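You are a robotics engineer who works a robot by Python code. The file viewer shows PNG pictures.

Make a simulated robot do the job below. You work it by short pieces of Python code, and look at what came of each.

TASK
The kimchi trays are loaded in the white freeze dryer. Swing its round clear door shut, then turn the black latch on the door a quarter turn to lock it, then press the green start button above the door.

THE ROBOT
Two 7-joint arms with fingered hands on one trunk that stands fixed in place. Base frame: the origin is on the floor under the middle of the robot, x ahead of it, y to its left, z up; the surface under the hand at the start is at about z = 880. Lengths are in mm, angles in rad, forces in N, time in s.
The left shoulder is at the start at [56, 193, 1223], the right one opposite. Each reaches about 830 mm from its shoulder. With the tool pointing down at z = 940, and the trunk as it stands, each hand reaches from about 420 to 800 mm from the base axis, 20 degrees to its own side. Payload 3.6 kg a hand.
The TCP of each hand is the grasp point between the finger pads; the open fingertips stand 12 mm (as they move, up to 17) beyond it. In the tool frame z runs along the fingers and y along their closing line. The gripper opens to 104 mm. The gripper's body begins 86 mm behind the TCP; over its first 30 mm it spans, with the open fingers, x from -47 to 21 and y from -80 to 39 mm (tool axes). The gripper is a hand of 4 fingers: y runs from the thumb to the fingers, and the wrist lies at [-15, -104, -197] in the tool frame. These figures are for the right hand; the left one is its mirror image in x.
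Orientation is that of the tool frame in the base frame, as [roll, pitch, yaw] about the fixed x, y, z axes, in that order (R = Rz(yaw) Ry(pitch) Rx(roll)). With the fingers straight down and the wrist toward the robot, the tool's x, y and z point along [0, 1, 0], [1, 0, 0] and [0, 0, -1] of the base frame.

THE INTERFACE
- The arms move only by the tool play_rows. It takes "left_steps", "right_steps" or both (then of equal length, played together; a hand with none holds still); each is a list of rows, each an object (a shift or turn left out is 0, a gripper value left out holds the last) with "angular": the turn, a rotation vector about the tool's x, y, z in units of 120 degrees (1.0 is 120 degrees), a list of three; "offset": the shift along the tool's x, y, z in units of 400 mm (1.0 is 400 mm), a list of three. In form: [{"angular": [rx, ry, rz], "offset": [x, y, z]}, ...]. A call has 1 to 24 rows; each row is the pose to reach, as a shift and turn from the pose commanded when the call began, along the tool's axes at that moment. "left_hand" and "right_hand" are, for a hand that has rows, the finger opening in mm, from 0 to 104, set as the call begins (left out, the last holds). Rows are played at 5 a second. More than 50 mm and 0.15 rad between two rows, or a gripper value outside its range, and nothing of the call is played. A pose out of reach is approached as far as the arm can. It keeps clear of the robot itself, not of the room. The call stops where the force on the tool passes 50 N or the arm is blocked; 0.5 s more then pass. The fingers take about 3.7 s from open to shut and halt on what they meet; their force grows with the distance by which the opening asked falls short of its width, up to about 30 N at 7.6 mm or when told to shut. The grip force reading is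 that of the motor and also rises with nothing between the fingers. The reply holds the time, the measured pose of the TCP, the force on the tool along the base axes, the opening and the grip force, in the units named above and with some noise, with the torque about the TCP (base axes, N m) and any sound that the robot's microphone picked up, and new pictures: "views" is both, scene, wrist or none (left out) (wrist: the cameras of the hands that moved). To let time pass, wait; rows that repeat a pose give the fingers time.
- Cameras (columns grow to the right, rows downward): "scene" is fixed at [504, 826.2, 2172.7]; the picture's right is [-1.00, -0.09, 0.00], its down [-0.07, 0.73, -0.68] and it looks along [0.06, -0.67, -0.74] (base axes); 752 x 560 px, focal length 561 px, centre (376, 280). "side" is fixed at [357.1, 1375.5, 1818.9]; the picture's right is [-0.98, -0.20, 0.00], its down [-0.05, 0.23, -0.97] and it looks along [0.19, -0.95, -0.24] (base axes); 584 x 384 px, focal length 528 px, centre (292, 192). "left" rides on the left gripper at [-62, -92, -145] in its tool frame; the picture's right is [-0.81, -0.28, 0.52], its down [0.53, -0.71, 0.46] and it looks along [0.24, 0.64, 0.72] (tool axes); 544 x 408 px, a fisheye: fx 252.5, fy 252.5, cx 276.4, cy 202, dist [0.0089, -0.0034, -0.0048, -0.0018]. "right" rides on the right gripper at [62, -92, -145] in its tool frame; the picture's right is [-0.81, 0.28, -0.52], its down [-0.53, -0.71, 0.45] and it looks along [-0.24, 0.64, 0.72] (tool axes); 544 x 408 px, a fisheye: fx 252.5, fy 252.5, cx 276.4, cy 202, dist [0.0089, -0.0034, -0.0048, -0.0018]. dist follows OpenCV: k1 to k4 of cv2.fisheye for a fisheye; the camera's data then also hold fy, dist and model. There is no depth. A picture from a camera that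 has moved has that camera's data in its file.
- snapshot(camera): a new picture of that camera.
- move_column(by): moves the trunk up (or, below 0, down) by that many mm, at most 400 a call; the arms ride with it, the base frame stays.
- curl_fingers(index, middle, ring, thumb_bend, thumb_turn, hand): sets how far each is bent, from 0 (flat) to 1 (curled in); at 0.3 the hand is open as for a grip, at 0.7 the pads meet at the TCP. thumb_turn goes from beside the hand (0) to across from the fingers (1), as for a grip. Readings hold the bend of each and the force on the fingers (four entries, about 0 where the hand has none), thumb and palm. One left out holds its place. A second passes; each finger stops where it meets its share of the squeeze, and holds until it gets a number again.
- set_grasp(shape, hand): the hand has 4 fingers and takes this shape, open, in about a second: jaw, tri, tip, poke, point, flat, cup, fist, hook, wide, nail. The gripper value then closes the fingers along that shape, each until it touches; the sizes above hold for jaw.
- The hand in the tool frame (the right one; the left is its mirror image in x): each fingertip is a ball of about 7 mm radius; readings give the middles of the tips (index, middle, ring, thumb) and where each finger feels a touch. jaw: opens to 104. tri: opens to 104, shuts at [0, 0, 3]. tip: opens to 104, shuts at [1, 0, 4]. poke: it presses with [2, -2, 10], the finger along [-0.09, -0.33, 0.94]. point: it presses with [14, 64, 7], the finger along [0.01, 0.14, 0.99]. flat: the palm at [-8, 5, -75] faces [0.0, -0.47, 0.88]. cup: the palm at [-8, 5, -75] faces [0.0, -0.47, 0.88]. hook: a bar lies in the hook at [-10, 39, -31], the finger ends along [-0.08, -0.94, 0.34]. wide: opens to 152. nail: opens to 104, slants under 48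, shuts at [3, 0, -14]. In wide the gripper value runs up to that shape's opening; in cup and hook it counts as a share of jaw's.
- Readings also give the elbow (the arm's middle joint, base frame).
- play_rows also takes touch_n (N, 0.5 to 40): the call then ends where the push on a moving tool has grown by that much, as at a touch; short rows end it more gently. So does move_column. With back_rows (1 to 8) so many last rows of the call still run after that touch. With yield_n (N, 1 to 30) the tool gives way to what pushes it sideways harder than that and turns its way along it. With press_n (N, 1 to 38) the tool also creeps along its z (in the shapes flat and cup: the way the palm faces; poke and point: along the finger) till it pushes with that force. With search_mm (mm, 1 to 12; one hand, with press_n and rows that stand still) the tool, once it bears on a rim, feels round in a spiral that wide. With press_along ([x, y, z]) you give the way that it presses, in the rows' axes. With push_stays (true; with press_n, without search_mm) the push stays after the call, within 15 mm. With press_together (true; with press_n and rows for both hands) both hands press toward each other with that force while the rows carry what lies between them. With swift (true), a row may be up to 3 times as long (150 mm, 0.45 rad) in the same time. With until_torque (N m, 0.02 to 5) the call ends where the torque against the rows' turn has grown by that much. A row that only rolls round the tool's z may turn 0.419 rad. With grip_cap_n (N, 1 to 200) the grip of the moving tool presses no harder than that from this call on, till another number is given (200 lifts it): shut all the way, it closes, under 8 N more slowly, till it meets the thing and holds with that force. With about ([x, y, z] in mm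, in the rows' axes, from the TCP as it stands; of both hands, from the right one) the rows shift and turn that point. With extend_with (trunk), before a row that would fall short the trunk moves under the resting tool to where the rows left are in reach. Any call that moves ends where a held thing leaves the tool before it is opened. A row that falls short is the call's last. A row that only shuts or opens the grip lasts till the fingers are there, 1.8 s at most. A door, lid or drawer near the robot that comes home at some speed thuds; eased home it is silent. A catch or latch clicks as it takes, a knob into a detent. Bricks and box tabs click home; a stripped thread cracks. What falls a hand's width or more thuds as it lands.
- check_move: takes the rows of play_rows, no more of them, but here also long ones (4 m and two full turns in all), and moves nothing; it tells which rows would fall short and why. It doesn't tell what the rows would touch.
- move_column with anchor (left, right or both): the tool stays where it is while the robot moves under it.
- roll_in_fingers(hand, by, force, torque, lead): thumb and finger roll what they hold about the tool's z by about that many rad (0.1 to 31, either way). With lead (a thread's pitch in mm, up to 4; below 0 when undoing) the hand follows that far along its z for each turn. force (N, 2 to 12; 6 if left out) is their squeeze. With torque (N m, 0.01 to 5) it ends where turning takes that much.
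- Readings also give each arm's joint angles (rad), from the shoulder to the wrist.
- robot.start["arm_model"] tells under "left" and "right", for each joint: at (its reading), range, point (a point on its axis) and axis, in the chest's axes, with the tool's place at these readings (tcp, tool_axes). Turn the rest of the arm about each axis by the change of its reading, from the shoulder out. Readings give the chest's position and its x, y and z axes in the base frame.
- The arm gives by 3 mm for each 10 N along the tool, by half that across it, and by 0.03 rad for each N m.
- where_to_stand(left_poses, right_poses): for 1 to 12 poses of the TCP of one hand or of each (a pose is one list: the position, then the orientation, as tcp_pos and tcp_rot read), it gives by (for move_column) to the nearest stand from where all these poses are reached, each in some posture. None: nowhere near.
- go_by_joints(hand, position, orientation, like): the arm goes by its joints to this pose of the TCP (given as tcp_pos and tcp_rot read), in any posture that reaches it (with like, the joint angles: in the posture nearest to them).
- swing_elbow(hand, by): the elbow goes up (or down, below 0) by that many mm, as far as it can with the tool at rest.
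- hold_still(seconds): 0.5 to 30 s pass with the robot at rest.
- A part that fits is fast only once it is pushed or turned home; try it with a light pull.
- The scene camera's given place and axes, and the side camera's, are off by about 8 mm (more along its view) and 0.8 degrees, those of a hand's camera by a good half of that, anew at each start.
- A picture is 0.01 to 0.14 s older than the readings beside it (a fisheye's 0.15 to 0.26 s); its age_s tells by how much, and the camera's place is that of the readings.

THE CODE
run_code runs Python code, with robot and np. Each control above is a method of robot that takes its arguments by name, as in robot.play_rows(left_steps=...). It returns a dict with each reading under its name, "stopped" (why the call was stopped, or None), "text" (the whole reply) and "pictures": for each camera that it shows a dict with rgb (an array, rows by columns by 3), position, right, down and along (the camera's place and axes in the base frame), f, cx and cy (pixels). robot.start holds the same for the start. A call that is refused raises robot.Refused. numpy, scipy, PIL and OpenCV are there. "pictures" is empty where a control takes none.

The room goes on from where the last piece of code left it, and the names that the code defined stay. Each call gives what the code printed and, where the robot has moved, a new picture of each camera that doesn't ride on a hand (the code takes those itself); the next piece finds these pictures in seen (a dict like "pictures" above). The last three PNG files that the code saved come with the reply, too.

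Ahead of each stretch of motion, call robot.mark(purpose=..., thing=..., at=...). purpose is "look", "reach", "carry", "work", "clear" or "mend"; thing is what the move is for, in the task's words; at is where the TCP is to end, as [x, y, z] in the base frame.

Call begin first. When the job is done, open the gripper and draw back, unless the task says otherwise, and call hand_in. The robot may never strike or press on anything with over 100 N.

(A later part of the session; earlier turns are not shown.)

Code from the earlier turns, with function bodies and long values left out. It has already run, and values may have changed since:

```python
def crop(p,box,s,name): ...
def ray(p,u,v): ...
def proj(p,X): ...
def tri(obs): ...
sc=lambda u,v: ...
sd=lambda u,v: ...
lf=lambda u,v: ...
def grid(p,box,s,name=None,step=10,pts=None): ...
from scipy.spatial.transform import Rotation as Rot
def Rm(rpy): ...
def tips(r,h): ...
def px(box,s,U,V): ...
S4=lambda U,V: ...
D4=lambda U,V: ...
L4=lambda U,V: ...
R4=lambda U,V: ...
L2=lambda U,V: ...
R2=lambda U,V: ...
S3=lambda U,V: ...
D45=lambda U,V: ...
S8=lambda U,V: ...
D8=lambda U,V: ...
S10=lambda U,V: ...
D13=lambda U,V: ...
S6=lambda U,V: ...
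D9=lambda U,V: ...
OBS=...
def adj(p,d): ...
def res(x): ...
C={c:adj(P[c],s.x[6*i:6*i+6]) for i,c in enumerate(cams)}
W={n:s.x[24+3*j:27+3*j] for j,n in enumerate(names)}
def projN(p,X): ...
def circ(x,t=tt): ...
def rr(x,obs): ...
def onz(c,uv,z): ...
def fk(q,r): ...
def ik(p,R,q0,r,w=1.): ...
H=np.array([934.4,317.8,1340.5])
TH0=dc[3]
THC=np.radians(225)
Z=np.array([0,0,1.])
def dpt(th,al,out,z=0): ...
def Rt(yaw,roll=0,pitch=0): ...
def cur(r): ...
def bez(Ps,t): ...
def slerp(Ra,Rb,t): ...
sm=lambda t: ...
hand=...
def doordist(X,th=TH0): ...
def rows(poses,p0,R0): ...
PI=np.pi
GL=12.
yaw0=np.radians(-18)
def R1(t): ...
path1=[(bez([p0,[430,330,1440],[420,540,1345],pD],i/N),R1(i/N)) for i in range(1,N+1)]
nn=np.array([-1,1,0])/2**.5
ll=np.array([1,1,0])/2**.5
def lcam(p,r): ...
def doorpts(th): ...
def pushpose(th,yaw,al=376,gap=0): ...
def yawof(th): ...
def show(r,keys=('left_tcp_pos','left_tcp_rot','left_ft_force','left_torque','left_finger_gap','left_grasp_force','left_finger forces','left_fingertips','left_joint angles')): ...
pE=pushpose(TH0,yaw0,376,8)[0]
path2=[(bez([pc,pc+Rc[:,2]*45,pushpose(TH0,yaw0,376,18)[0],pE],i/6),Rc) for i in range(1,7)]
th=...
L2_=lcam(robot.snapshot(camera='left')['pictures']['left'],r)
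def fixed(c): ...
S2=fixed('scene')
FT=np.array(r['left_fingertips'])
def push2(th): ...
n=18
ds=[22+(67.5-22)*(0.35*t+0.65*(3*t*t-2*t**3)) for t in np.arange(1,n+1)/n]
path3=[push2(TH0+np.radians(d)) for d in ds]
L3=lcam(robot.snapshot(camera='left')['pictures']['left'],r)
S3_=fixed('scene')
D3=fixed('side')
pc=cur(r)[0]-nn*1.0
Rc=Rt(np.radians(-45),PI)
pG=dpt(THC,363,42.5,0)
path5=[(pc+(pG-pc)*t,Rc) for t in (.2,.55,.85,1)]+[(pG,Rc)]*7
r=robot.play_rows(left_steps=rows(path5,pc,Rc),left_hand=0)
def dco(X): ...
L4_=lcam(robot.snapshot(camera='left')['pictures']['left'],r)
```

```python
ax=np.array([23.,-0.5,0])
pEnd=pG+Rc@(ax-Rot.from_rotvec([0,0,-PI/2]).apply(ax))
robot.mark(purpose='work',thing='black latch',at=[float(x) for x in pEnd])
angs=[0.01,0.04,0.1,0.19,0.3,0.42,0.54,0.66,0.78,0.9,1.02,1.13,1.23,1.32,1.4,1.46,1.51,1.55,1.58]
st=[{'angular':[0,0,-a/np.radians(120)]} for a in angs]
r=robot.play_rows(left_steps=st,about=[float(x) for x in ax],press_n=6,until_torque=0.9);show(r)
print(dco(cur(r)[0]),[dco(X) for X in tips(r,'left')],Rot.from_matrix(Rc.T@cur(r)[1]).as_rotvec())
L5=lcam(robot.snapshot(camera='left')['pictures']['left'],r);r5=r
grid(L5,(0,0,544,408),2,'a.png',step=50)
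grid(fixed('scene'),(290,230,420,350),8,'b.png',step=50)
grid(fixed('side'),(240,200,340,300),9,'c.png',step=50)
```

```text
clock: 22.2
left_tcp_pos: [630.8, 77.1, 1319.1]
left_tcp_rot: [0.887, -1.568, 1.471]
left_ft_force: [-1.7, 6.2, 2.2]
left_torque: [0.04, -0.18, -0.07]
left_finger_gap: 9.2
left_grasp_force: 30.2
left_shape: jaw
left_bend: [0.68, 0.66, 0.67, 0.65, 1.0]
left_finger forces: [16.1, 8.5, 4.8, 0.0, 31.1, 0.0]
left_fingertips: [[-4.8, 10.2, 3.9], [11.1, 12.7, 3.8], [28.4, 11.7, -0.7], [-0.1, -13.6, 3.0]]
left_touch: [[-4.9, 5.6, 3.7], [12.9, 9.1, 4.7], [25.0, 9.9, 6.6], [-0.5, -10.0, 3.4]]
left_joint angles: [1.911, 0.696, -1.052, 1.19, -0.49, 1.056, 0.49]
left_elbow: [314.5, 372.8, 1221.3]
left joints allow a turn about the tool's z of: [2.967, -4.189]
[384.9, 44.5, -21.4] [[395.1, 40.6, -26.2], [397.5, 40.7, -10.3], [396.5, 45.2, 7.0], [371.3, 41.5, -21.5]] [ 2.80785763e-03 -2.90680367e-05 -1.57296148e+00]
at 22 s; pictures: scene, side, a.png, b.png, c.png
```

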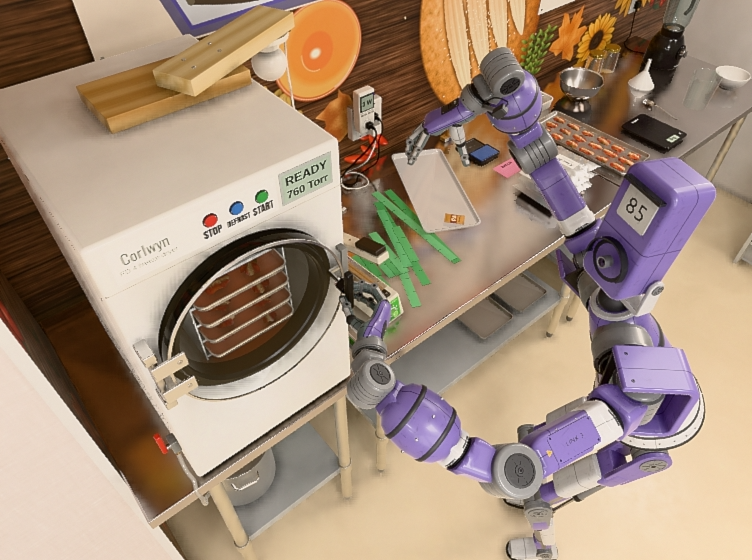

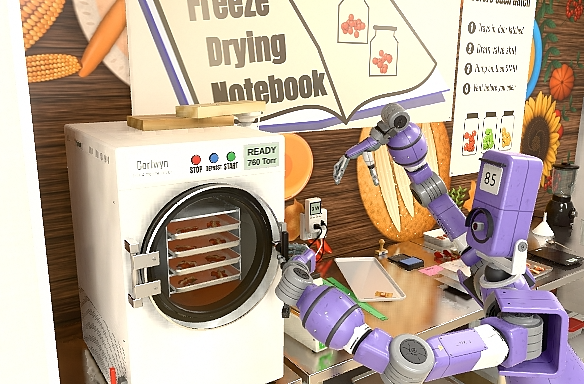

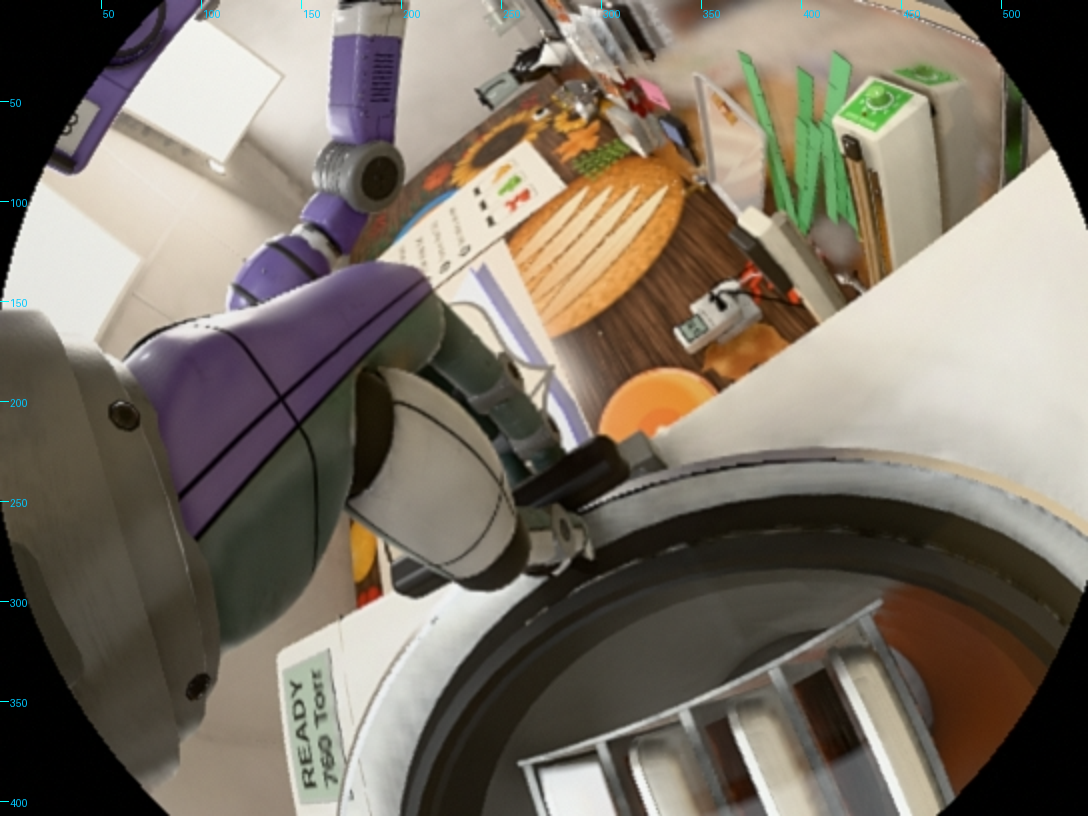

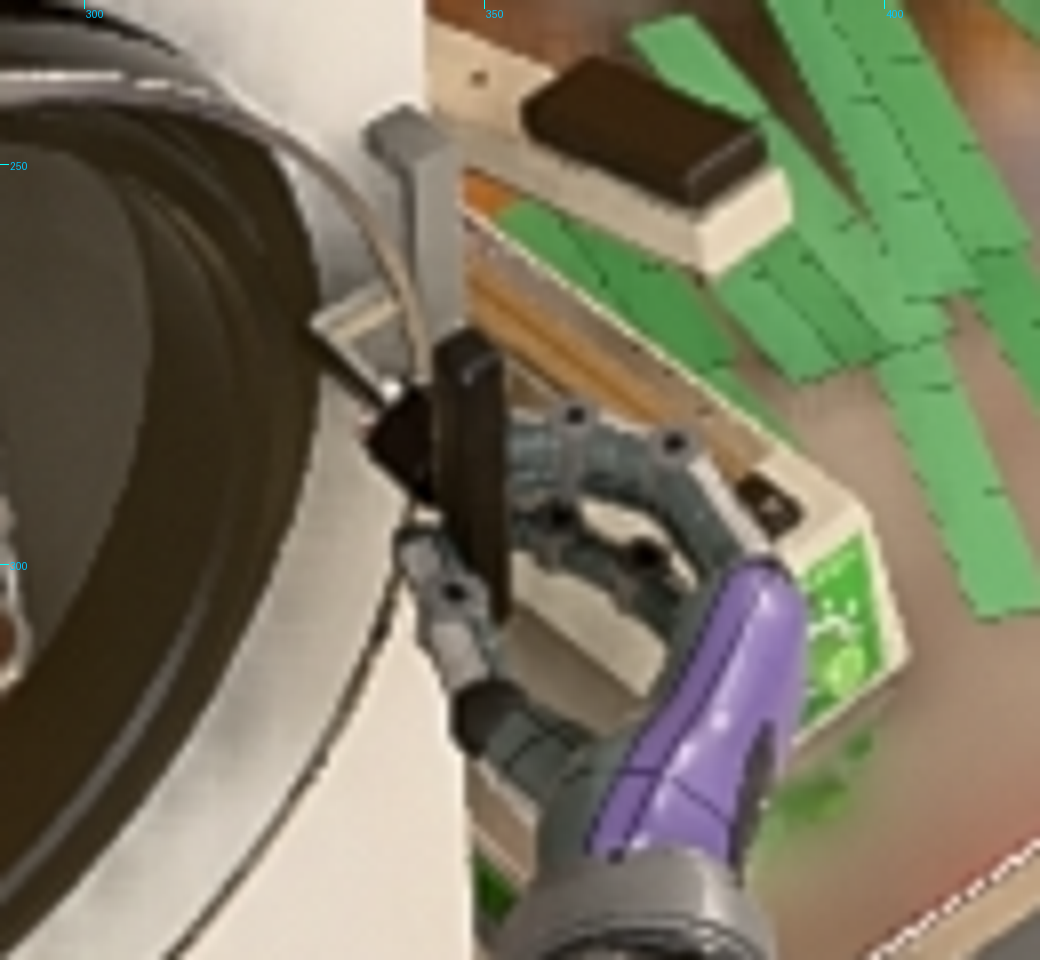

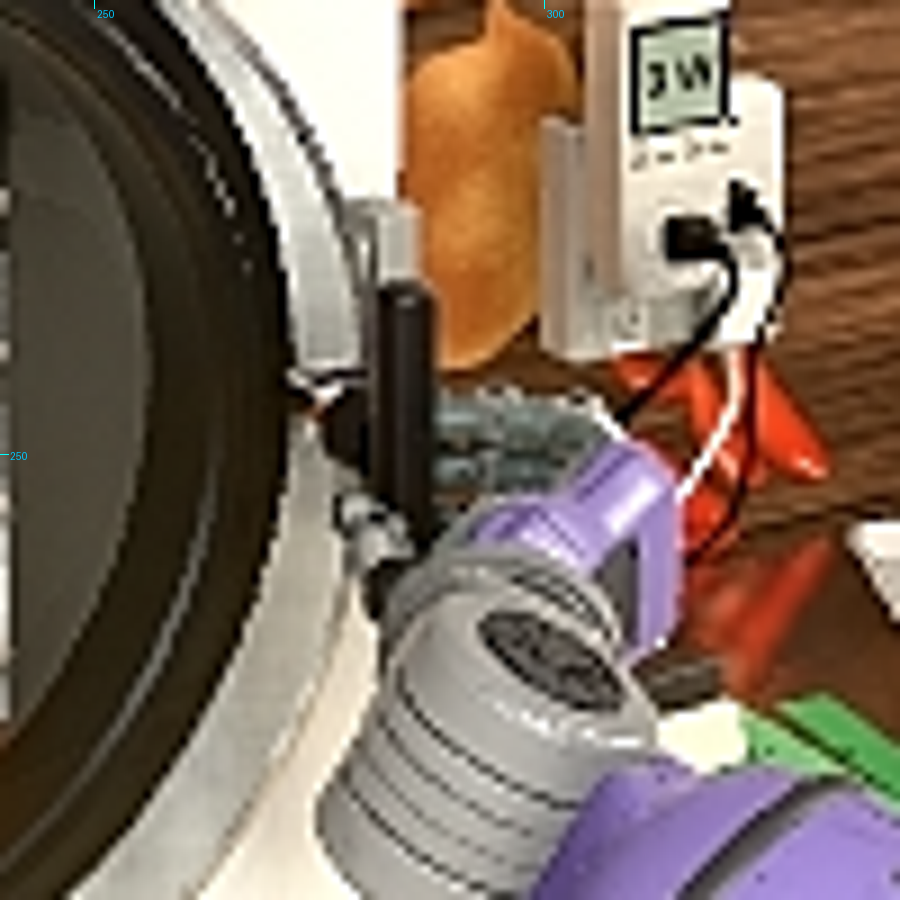

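```python
for n_,uv in [('dTR',(281,661)),('dBR',(328,650)),('dBL',(343,800)),('dTL',(298,803))]:
    print(n_,proj(L5,W[n_])*2+1,uv)
# buttons on the face plane
for c,uv in OBS['green']+OBS['blue']+OBS['red']:
    o_,d_=ray(C[c],*uv);X=o_+d_*((-466.7-o_@nn)/(d_@nn));print(c,X.round(1),dco(X))
G=np.array([765,105,1591.7])
tipP=np.array([-2,-2,10.])
for roll,yaw,pit in [(-.5,-35,-.1),(-.6,-37,-.1),(-.8,-40,-.1),(-.3,-30,-.1)]:
    R=Rt(np.radians(yaw),roll)@Rot.from_rotvec([pit,0,0]).as_matrix();p=G-nn*6-R@tipP
    q,e=ik(p,R,np.array([2.2,.4,-1,.7,0,.6,1.7]),r)
    print(roll,yaw,q.round(2),round(e,1),np.degrees(np.arccos(-(R@np.array([.09,-.33,.94]))@nn)).round(),dco(p+R@np.array([10,35,-12])))
    pc,Rc=cur(r)
    pp_=[(bez([pc,pc+nn*130,p+nn*120-Z*40,p+nn*55],t),slerp(Rc,R,t)) for t in np.linspace(.1,1,10)]+[(p,R)]
    print(robot.check_move(left_steps=rows(pp_,pc,Rc))['text'])
```

```text
dTR [284.85869764 663.37140261] (281, 661)
dBR [326.38995456 645.38858656] (328, 650)
dBL [344.68991557 794.52764024] (343, 800)
dTL [304.99158601 793.07288058] (298, 803)
scene [ 765.1  105.1 1592.3] [270.1, -30.7, 251.8]
side [ 765.1  105.1 1590.8] [270.1, -30.7, 250.3]
scene [ 798.7  138.7 1592.3] [222.6, -30.7, 251.8]
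side [ 798.8  138.8 1591.2] [222.5, -30.7, 250.7]
left [ 798.6  138.6 1591.8] [222.7, -30.7, 251.3]
scene [ 832.4  172.4 1592.2] [174.9, -30.7, 251.7]
side [ 832.5  172.5 1590.6] [174.9, -30.7, 250.1]
left [ 832.7  172.7 1591.8] [174.5, -30.7, 251.3]
-0.5 -35 [ 2.17  0.18 -0.68  0.68 -0.23 -0.12  1.66] 0.0 16.0 [248.0, -6.8, 275.8]
every row is in reach
left fingertips at the last pose, as now bent (base frame): [[768.0, 103.0, 1600.0], [776.0, 117.0, 1594.0], [781.0, 131.0, 1585.0], [765.0, 97.0, 1576.0]]
-0.6 -37 [ 2.19  0.2  -0.77  0.7  -0.14 -0.19  1.76] 0.0 15.0 [244.7, -7.3, 273.0]
every row is in reach
left fingertips at the last pose, as now bent (base frame): [[769.0, 104.0, 1599.0], [777.0, 117.0, 1593.0], [782.0, 130.0, 1582.0], [764.0, 96.0, 1577.0]]
-0.8 -40 [ 2.25  0.23 -0.9   0.72  0.08 -0.33  1.84] 0.0 13.0 [239.4, -8.3, 266.7]
every row is in reach
left fingertips at the last pose, as now bent (base frame): [[771.0, 106.0, 1598.0], [778.0, 117.0, 1589.0], [782.0, 128.0, 1576.0], [763.0, 95.0, 1578.0]]
-0.3 -30 [ 2.14  0.14 -0.54  0.64 -0.3   0.    1.39] 0.0 21.0 [255.9, -6.4, 280.7]
every row is in reach
left fingertips at the last pose, as now bent (base frame): [[767.0, 101.0, 1600.0], [773.0, 116.0, 1598.0], [778.0, 131.0, 1592.0], [766.0, 98.0, 1576.0]]
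at 22 s; pictures: scene, side
```

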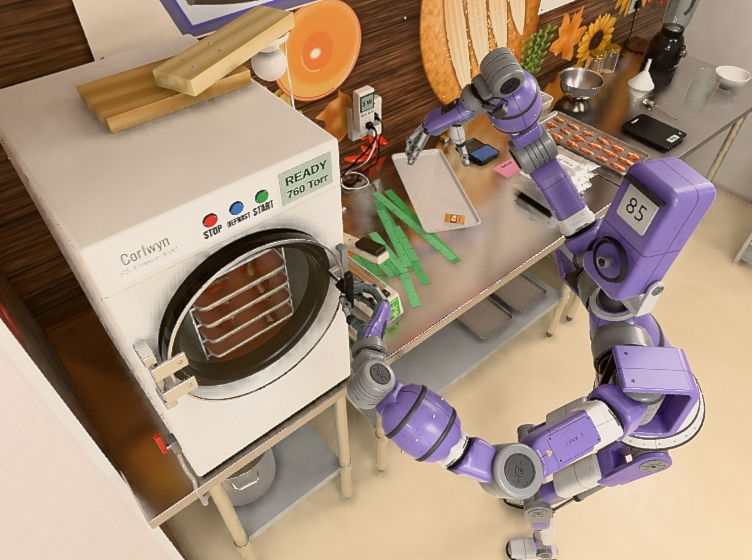

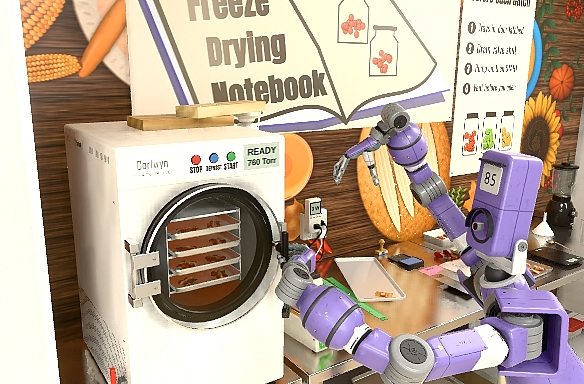

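```python
RP=Rt(np.radians(-35),-.5)@Rot.from_rotvec([-.1,0,0]).as_matrix();pP=G-RP@tipP
pc,Rc=cur(r)
robot.mark(purpose='clear',thing='black latch',at=[float(x) for x in pc+nn*35])
r=robot.play_rows(left_steps=rows([(pc,Rc)]*4+[(pc+nn*d,Rc) for d in (5,18,35)],pc,Rc),left_hand=40);show(r)
pc,Rc=cur(r)
robot.mark(purpose='reach',thing='green start button',at=[float(x) for x in pP])
n=19
path6=[(bez([pc,pc+nn*45+Z*40,pP+nn*125-Z*30,pP+nn*65],t),slerp(Rc,RP,t)) for t in [sm(i/n) for i in range(1,n+1)]]
print([min(dco(X)[1] for X in p+hand@R.T) for p,R in path6])
r=robot.play_rows(left_steps=rows(path6,pc,Rc));show(r)
r=robot.set_grasp(shape='poke',hand='left');show(r)
L6=lcam(robot.snapshot(camera='left')['pictures']['left'],r);r6=r
grid(L6,(0,0,544,408),2,'a.png',step=50,pts=[G,W['blue'],W['red']]+list(tips(r,'left')))
grid(fixed('scene'),(220,150,420,350),5,'b.png',step=50)
print([dco(X) for X in tips(r,'left')])
```

```text
clock: 25.9
left_tcp_pos: [607.5, 97.9, 1316.7]
left_tcp_rot: [1.424, -1.564, 0.934]
left_ft_force: [-0.6, 0.1, -0.6]
left_torque: [-0.02, 0.0, 0.01]
left_finger_gap: 39.3
left_grasp_force: 0.0
left_shape: jaw
left_bend: [0.55, 0.54, 0.55, 0.55, 1.0]
left_finger forces: [0.0, 0.1, 0.1, 0.1, 0.0, 0.0]
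left_fingertips: [[-5.6, 27.1, 3.7], [11.6, 27.6, 3.7], [28.4, 26.9, 0.3], [0.1, -28.6, 3.5]]
left_joint angles: [1.874, 0.805, -1.03, 1.318, -0.471, 1.038, 0.515]
left_elbow: [291.5, 401.8, 1216.1]
left joints allow a turn about the tool's z of: [3.142, -4.014]
[64.1, 68.3, 72.5, 76.6, 79.9, 81.9, 82.7, 82.1, 80.0, 76.4, 71.5, 65.4, 58.4, 50.7, 42.6, 34.6, 26.9, 20.0, 14.1]
clock: 30.2
left_tcp_pos: [712.5, 159.5, 1591.1]
left_tcp_rot: [1.472, 0.502, 0.953]
left_ft_force: [0.3, -0.1, -0.7]
left_torque: [0.0, 0.0, -0.01]
left_finger_gap: 39.3
left_grasp_force: 0.1
left_shape: jaw
left_bend: [0.55, 0.54, 0.55, 0.55, 1.0]
left_finger forces: [0.0, 0.0, 0.1, 0.1, 0.0, 0.1]
left_fingertips: [[-5.6, 27.1, 3.7], [11.6, 27.6, 3.7], [28.4, 26.9, 0.3], [0.1, -28.6, 3.5]]
left_joint angles: [2.042, 0.403, -0.632, 1.101, 0.204, -0.312, 1.299]
left_elbow: [350.5, 299.7, 1264.7]
left joints allow a turn about the tool's z of: [0.873, -1.745]
clock: 31.8
left_tcp_pos: [712.4, 159.4, 1590.9]
left_tcp_rot: [1.471, 0.5, 0.954]
left_ft_force: [0.4, -0.1, 0.1]
left_torque: [0.0, 0.0, -0.02]
left_finger_gap: 0.3
left_grasp_force: 0.1
left_shape: poke
left_bend: [0.71, 0.9, 0.92, 1.0, 0.89]
left_finger forces: [0.1, 0.0, 0.0, 0.0, 0.1, 0.0]
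left_fingertips: [[-2.2, 0.5, 3.1], [8.6, -3.2, -42.0], [24.6, -7.5, -50.9], [-12.9, 0.1, -36.2]]
left_joint angles: [2.04, 0.403, -0.63, 1.103, 0.201, -0.311, 1.299]
left_elbow: [350.5, 299.7, 1264.7]
[[270.0, 41.7, 252.2], [272.0, 86.5, 239.8], [262.0, 96.8, 227.6], [287.8, 78.3, 253.5]]
at 32 s; pictures: scene, side, a.png, b.png
```

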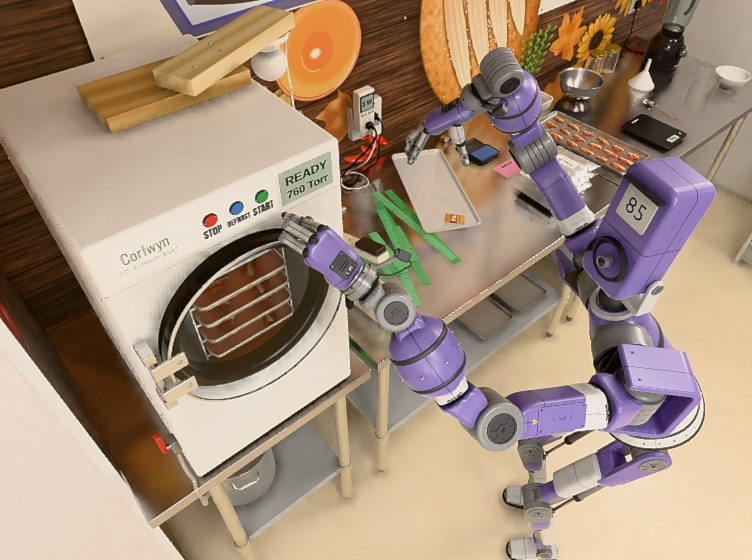

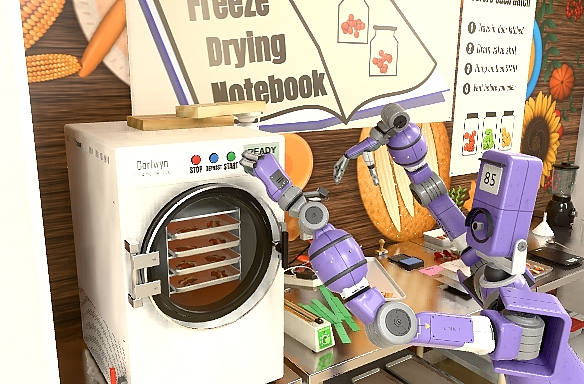

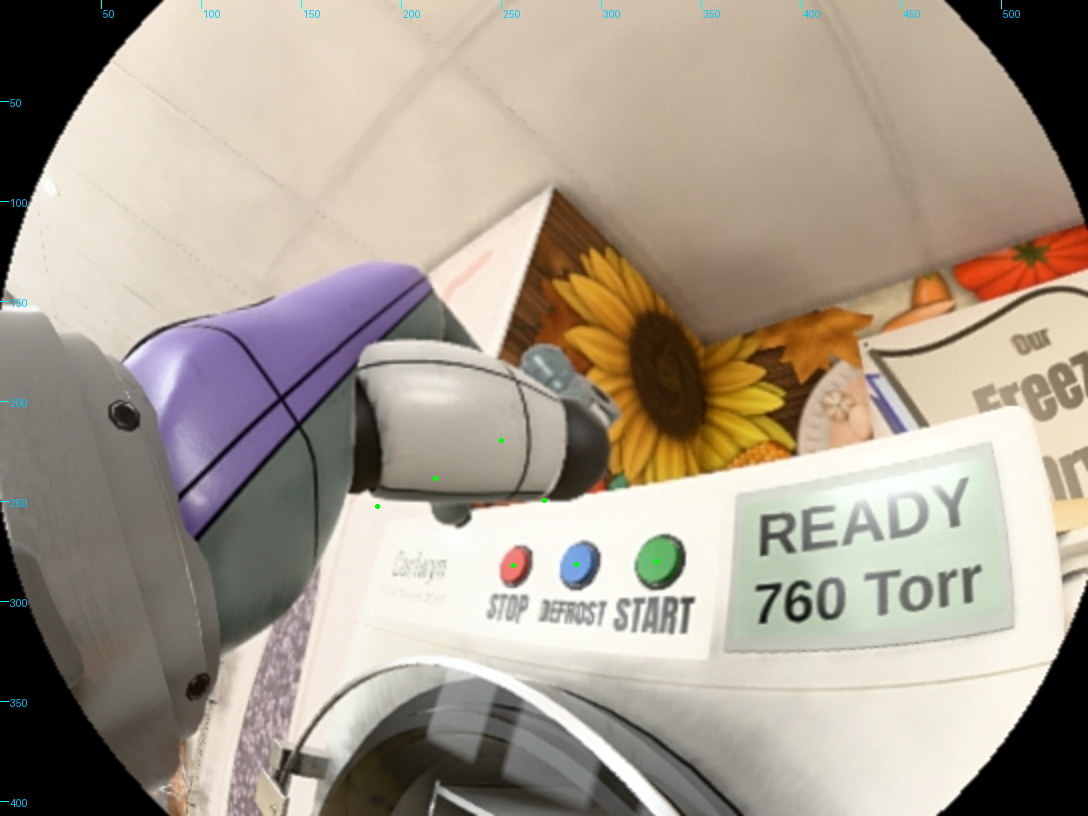

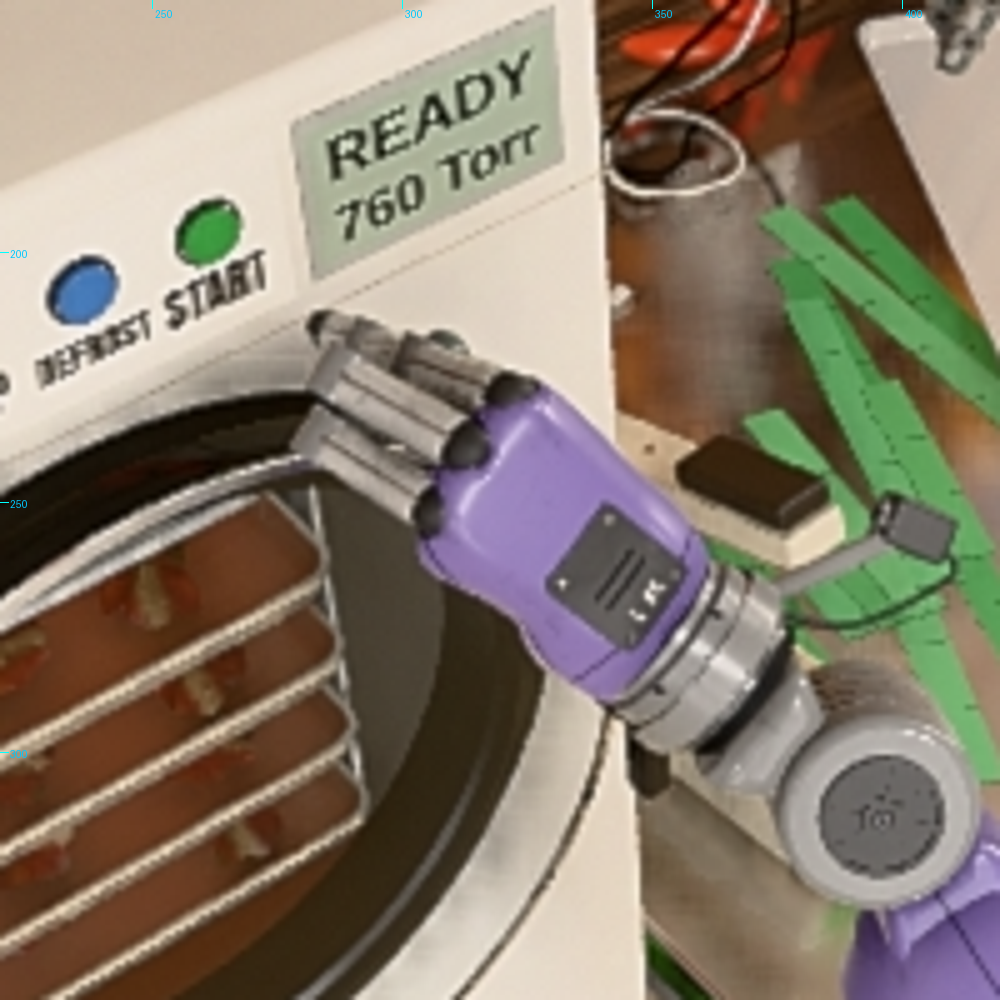

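```python
pc,Rc=path6[-1]
cor=-ll*1.0-Z*0.5
r=robot.play_rows(left_steps=rows([(pc+(cor-nn*52)*t,Rc) for t in (.15,.42,.7,.9,1)],pc,Rc));show(r)
pc=pc+cor-nn*52
if r['stopped'] is None:
    robot.mark(purpose='work',thing='green start button',at=[float(x) for x in pP-nn*3])
    st=rows([(pc-nn*d,Rc) for d in np.arange(2.5,23,2.5)]+[(pc+nn*10,Rc),(pc+nn*28,Rc)],pc,Rc)
    r=robot.play_rows(left_steps=st,touch_n=8,back_rows=2);show(r)
print([dco(X) for X in tips(r,'left')])
L7=lcam(robot.snapshot(camera='left')['pictures']['left'],r)
grid(L7,(0,0,544,408),2,'a.png',step=50)
grid(fixed('scene'),(180,130,420,350),4.4,'b.png',step=50)
```

```text
clock: 33.2
left_tcp_pos: [749.1, 121.2, 1589.7]
left_tcp_rot: [1.472, 0.5, 0.956]
left_ft_force: [0.1, 0.0, -0.4]
left_torque: [0.02, 0.0, -0.02]
left_finger_gap: 0.3
left_grasp_force: 0.1
left_shape: poke
left_bend: [0.71, 0.93, 0.95, 1.0, 1.0]
left_finger forces: [0.1, 0.0, 0.0, 0.0, 0.1, 0.0]
left_fingertips: [[-2.4, 1.2, 2.7], [9.0, -4.1, -47.4], [24.8, -7.0, -55.6], [-6.6, -2.8, -41.3]]
left_joint angles: [2.1, 0.225, -0.585, 0.831, 0.098, -0.188, 1.271]
left_elbow: [358.6, 248.6, 1286.4]
left joints allow a turn about the tool's z of: [0.524, -1.396]
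clock: 36.3
left_tcp_pos: [723.2, 148.1, 1590.7]
left_tcp_rot: [1.471, 0.502, 0.957]
left_ft_force: [0.3, -0.2, 0.6]
left_torque: [0.04, -0.04, -0.01]
left_finger_gap: 0.3
left_grasp_force: 0.1
left_shape: poke
left_bend: [0.71, 0.93, 0.95, 1.0, 1.0]
left_finger forces: [0.1, 0.0, 0.1, 0.1, 0.0, 0.0]
left_fingertips: [[-1.7, -0.2, 3.6], [9.0, -4.1, -47.4], [24.8, -7.0, -55.6], [-6.6, -2.8, -41.3]]
left_joint angles: [2.042, 0.347, -0.6, 1.047, 0.173, -0.295, 1.271]
left_elbow: [353.1, 281.5, 1264.6]
left joints allow a turn about the tool's z of: [0.873, -1.571]
a touch in row 8; it went on from row 10
heard: click
[[270.1, 25.6, 251.2], [273.7, 76.0, 238.2], [263.2, 85.9, 227.3], [285.3, 68.0, 247.3]]
at 36 s; pictures: scene, side, a.png, b.png
```

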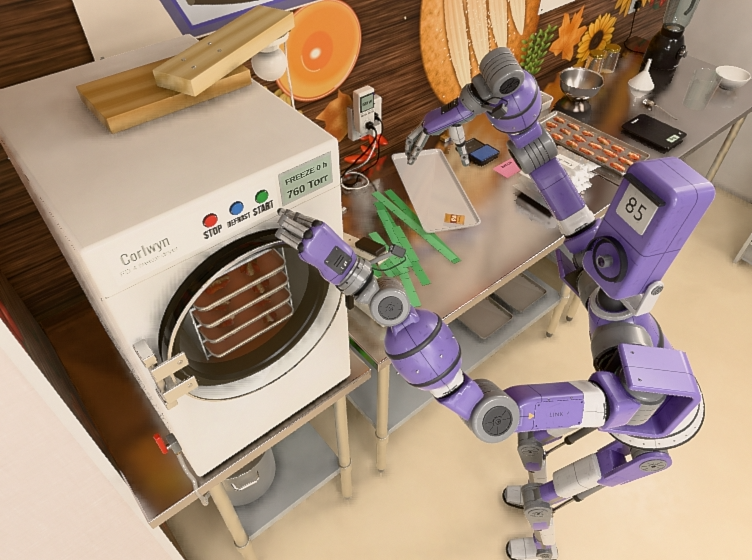

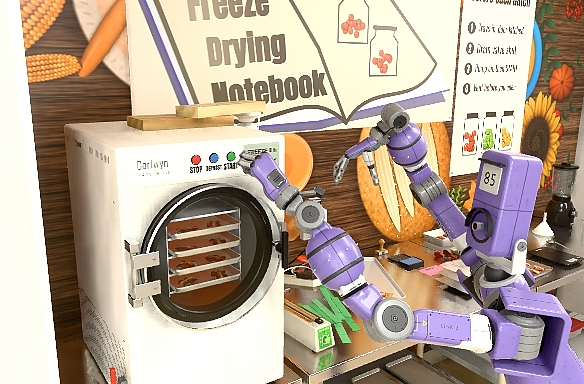

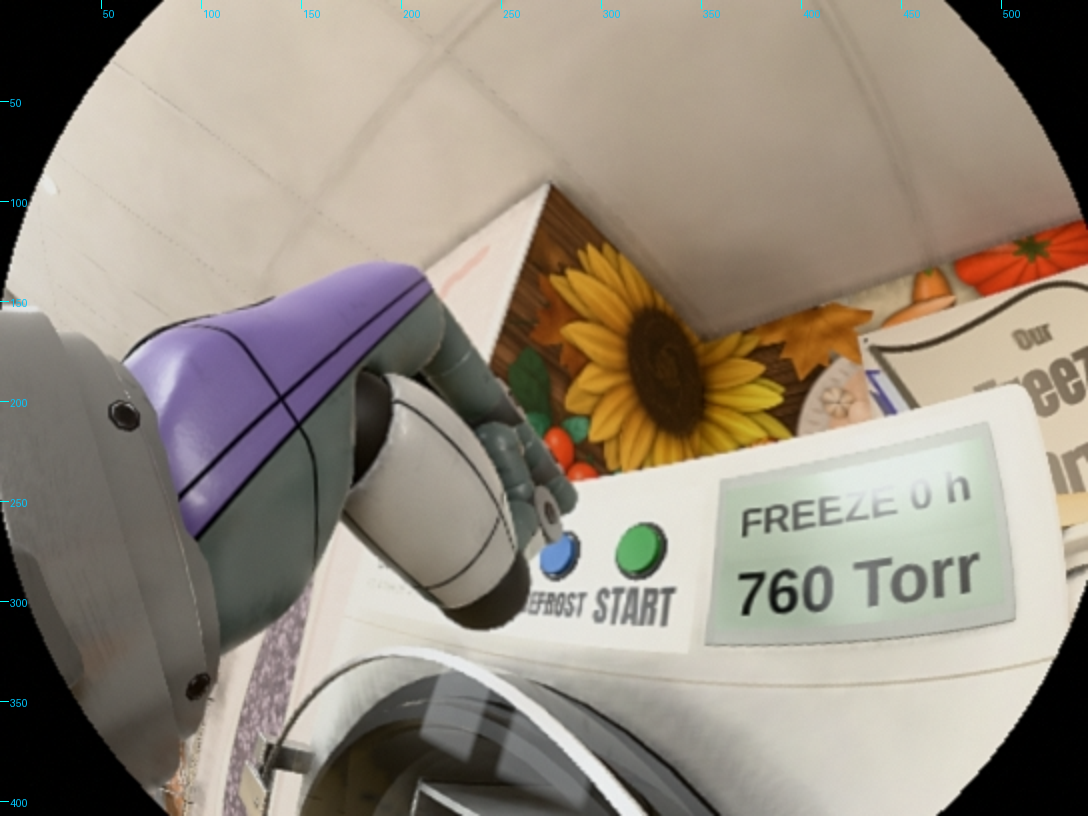

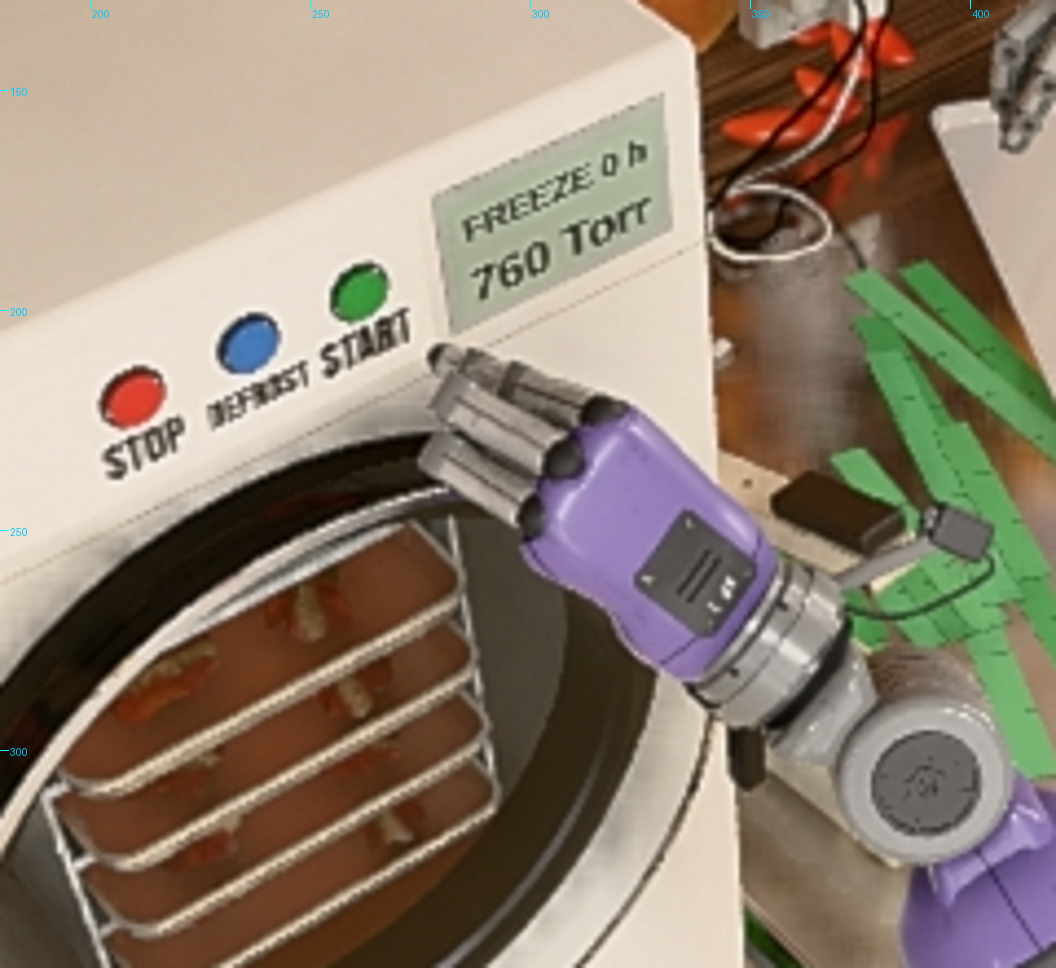

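```python
pc,Rc=cur(r);pF=pc+nn*170-Z*50-ll*20
st=rows([(pc+(pF-pc)*sm(i/10),Rc) for i in range(1,11)],pc,Rc)
print(robot.check_move(left_steps=st)['text'])
robot.mark(purpose='clear',thing='green start button',at=[float(x) for x in pF])
r=robot.play_rows(left_steps=st,left_hand=104);show(r)
bar=[dpt(THC,385+a_,o_,1+z_) for a_ in(-7,7) for o_ in(37,51) for z_ in(-50,50)]
grid(fixed('scene'),(130,130,420,420),3.6,'a.png',step=50,pts=doorpts(THC)[:90:2]+bar)
grid(fixed('side'),(220,130,340,290),6.5,'b.png',step=50,pts=bar)
grid(robot.snapshot(camera='right')['pictures']['right'],(80,20,220,170),7,'c.png',step=50)
```

```text
every row is in reach
left fingertips at the last pose, as now bent (base frame): [[589.0, 251.0, 1542.0], [551.0, 283.0, 1529.0], [552.0, 298.0, 1518.0], [549.0, 270.0, 1538.0]]
clock: 38.7
left_tcp_pos: [587.6, 254.1, 1540.2]
left_tcp_rot: [1.471, 0.504, 0.96]
left_ft_force: [-0.4, -0.4, -0.4]
left_torque: [-0.02, 0.02, -0.02]
left_finger_gap: 0.3
left_grasp_force: 0.2
left_shape: poke
left_bend: [0.71, 0.93, 0.95, 1.0, 1.0]
left_finger forces: [0.1, 0.0, 0.0, 0.1, 0.1, 0.0]
left_fingertips: [[-1.7, -0.2, 3.6], [9.0, -4.1, -47.4], [24.8, -7.0, -55.6], [-6.6, -2.8, -41.3]]
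left_joint angles: [1.716, 0.869, -0.442, 1.763, 0.382, -0.506, 1.382]
left_elbow: [268.3, 423.5, 1193.9]
left joints allow a turn about the tool's z of: [5.76, -2.793]
at 39 s; pictures: scene, side, a.png, b.png, c.png
```

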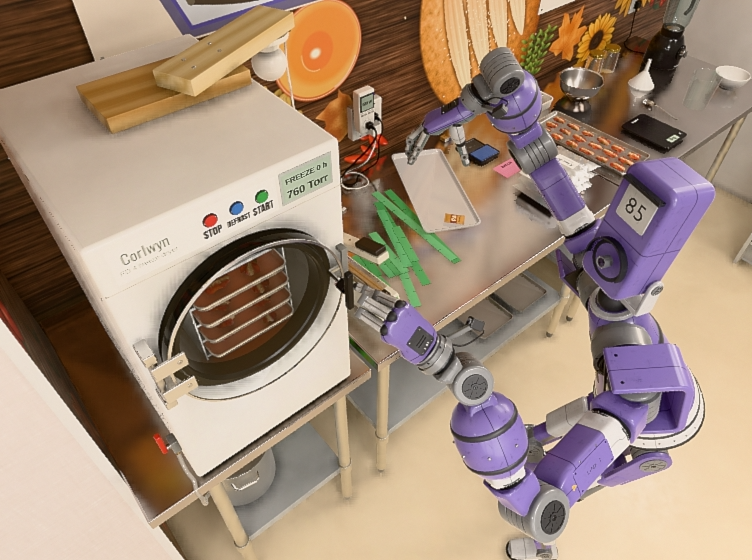

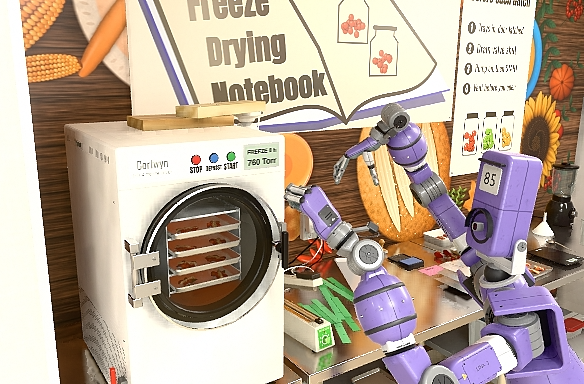

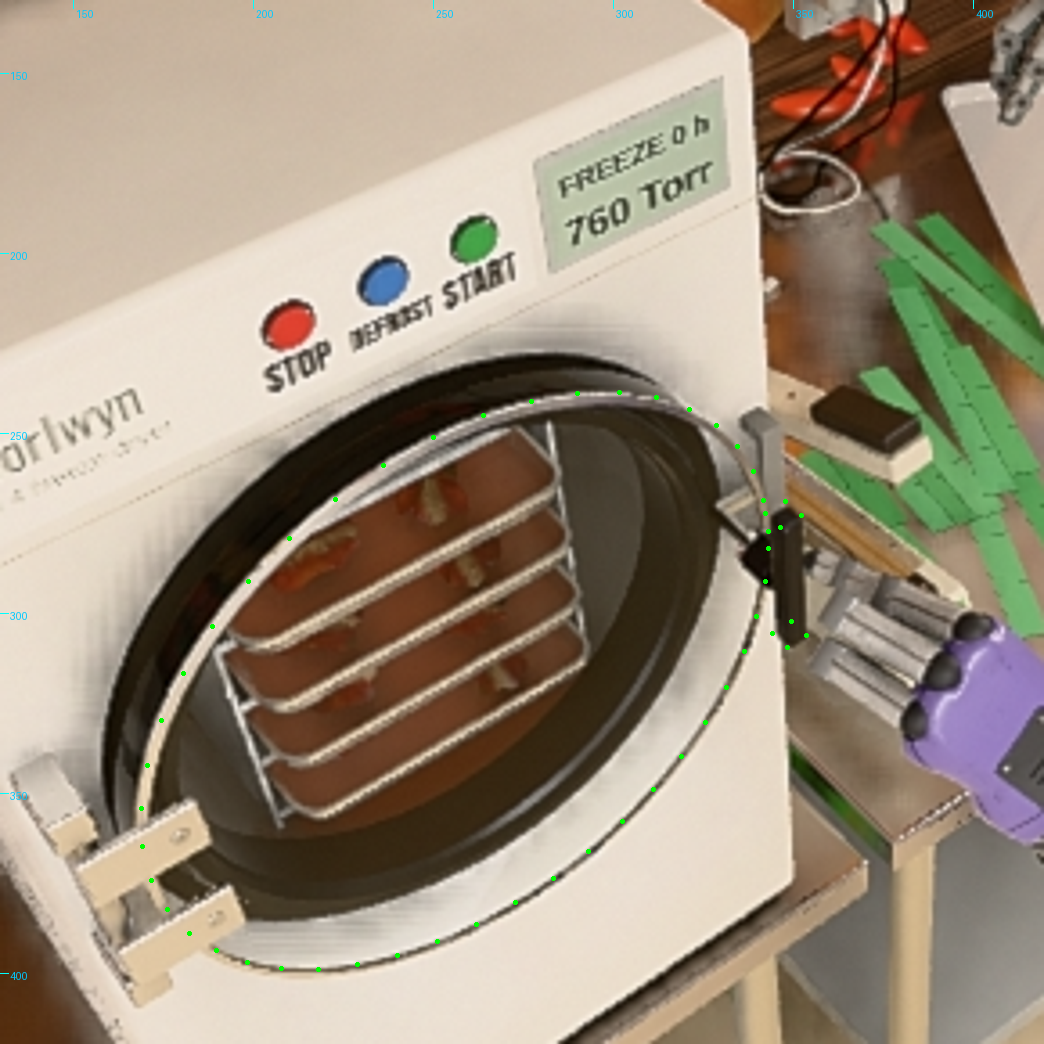

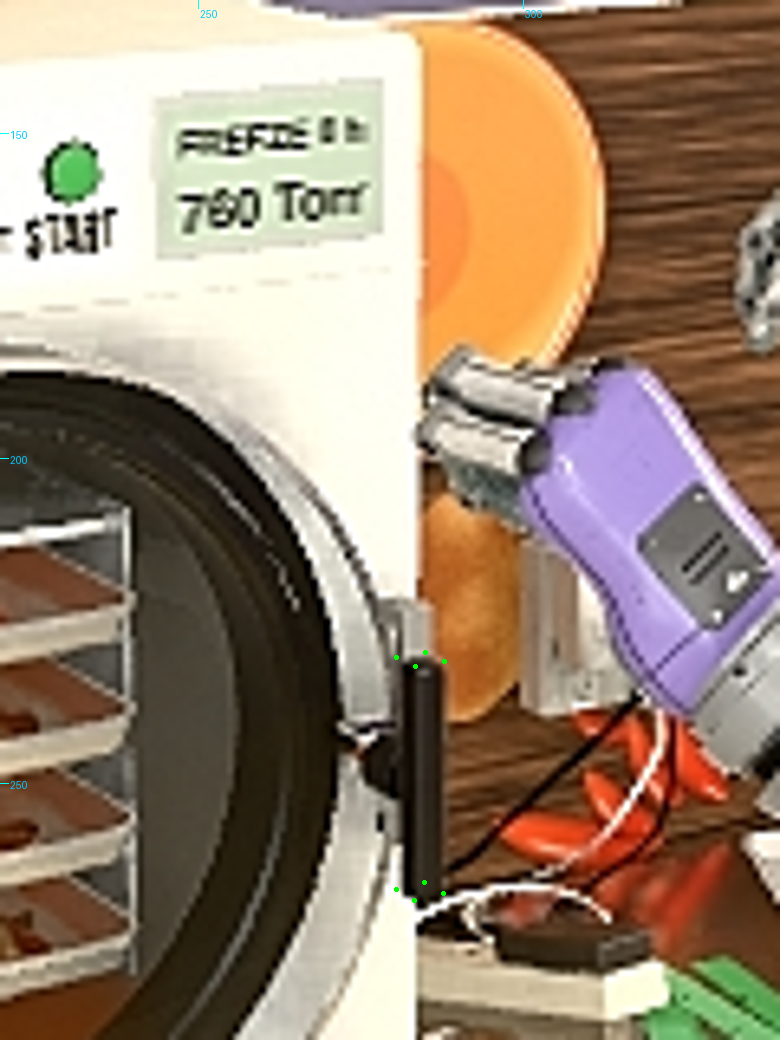

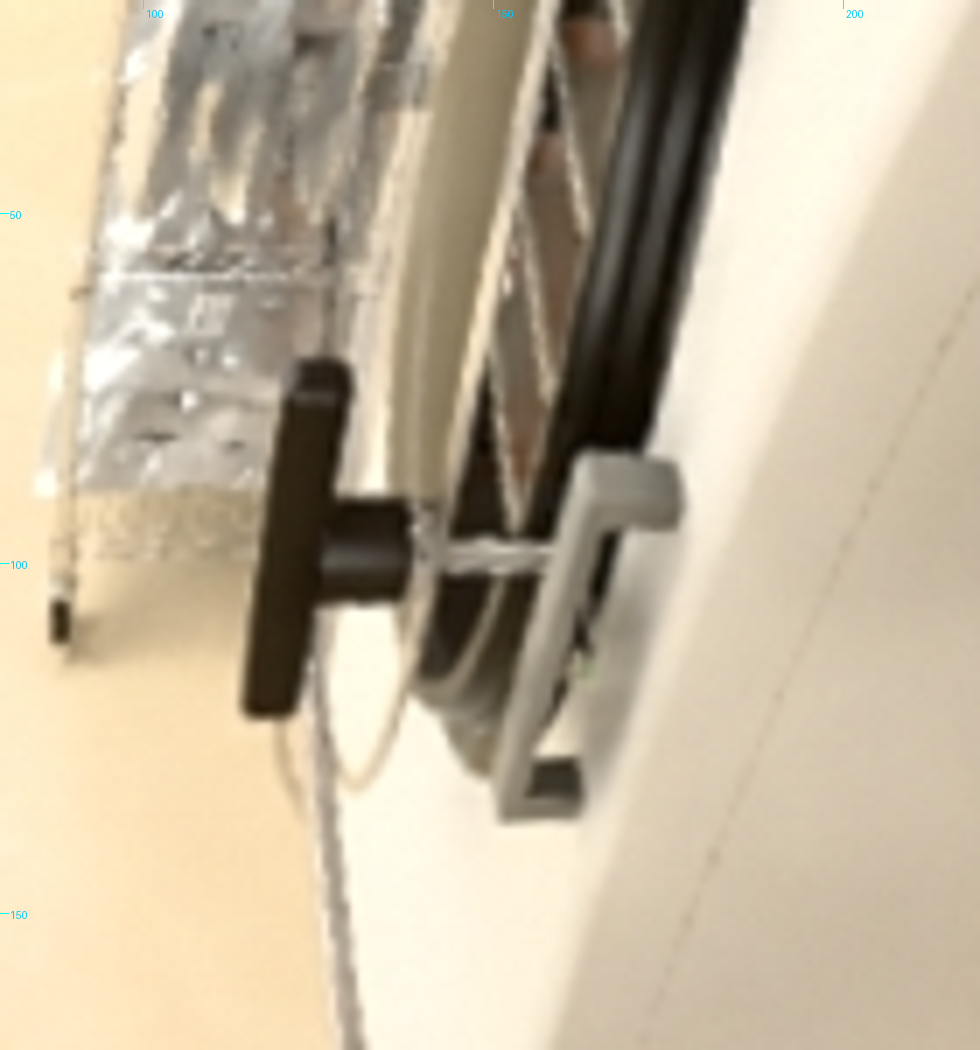

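```python
r=robot.set_grasp(shape='jaw',hand='left');show(r)
```

```text
clock: 39.6
left_tcp_pos: [587.9, 253.8, 1540.4]
left_tcp_rot: [1.471, 0.501, 0.956]
left_ft_force: [0.7, -0.5, -0.3]
left_torque: [-0.01, 0.02, 0.0]
left_finger_gap: 95.0
left_grasp_force: 0.0
left_shape: jaw
left_bend: [0.33, 0.33, 0.35, 0.34, 0.97]
left_finger forces: [0.0, 0.0, 0.0, 0.1, 0.1, 0.0]
left_fingertips: [[-5.8, 56.1, 3.3], [11.1, 54.7, 3.8], [27.8, 53.3, 2.8], [0.3, -56.7, 1.5]]
left_joint angles: [1.717, 0.869, -0.443, 1.761, 0.382, -0.506, 1.382]
left_elbow: [267.5, 420.5, 1194.8]
at 40 s; pictures: scene, side
```

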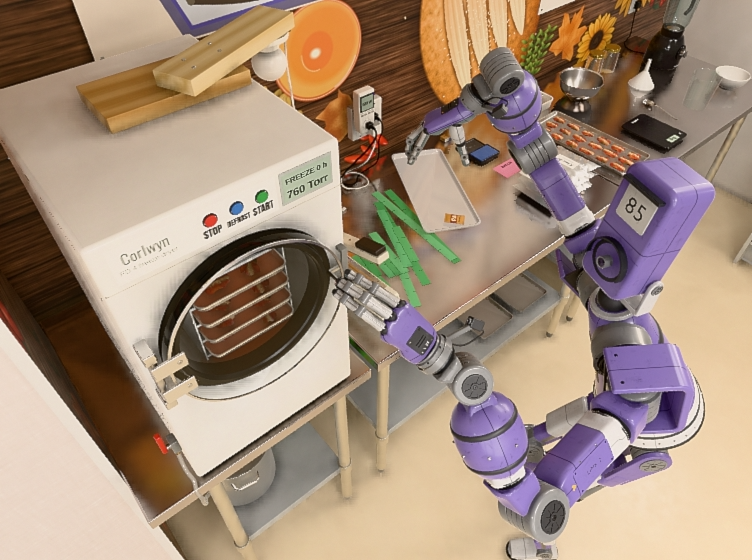

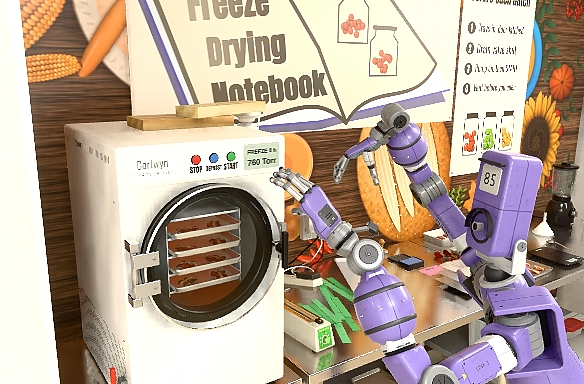

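Request:
hand_in()

```text
Handed in.
```

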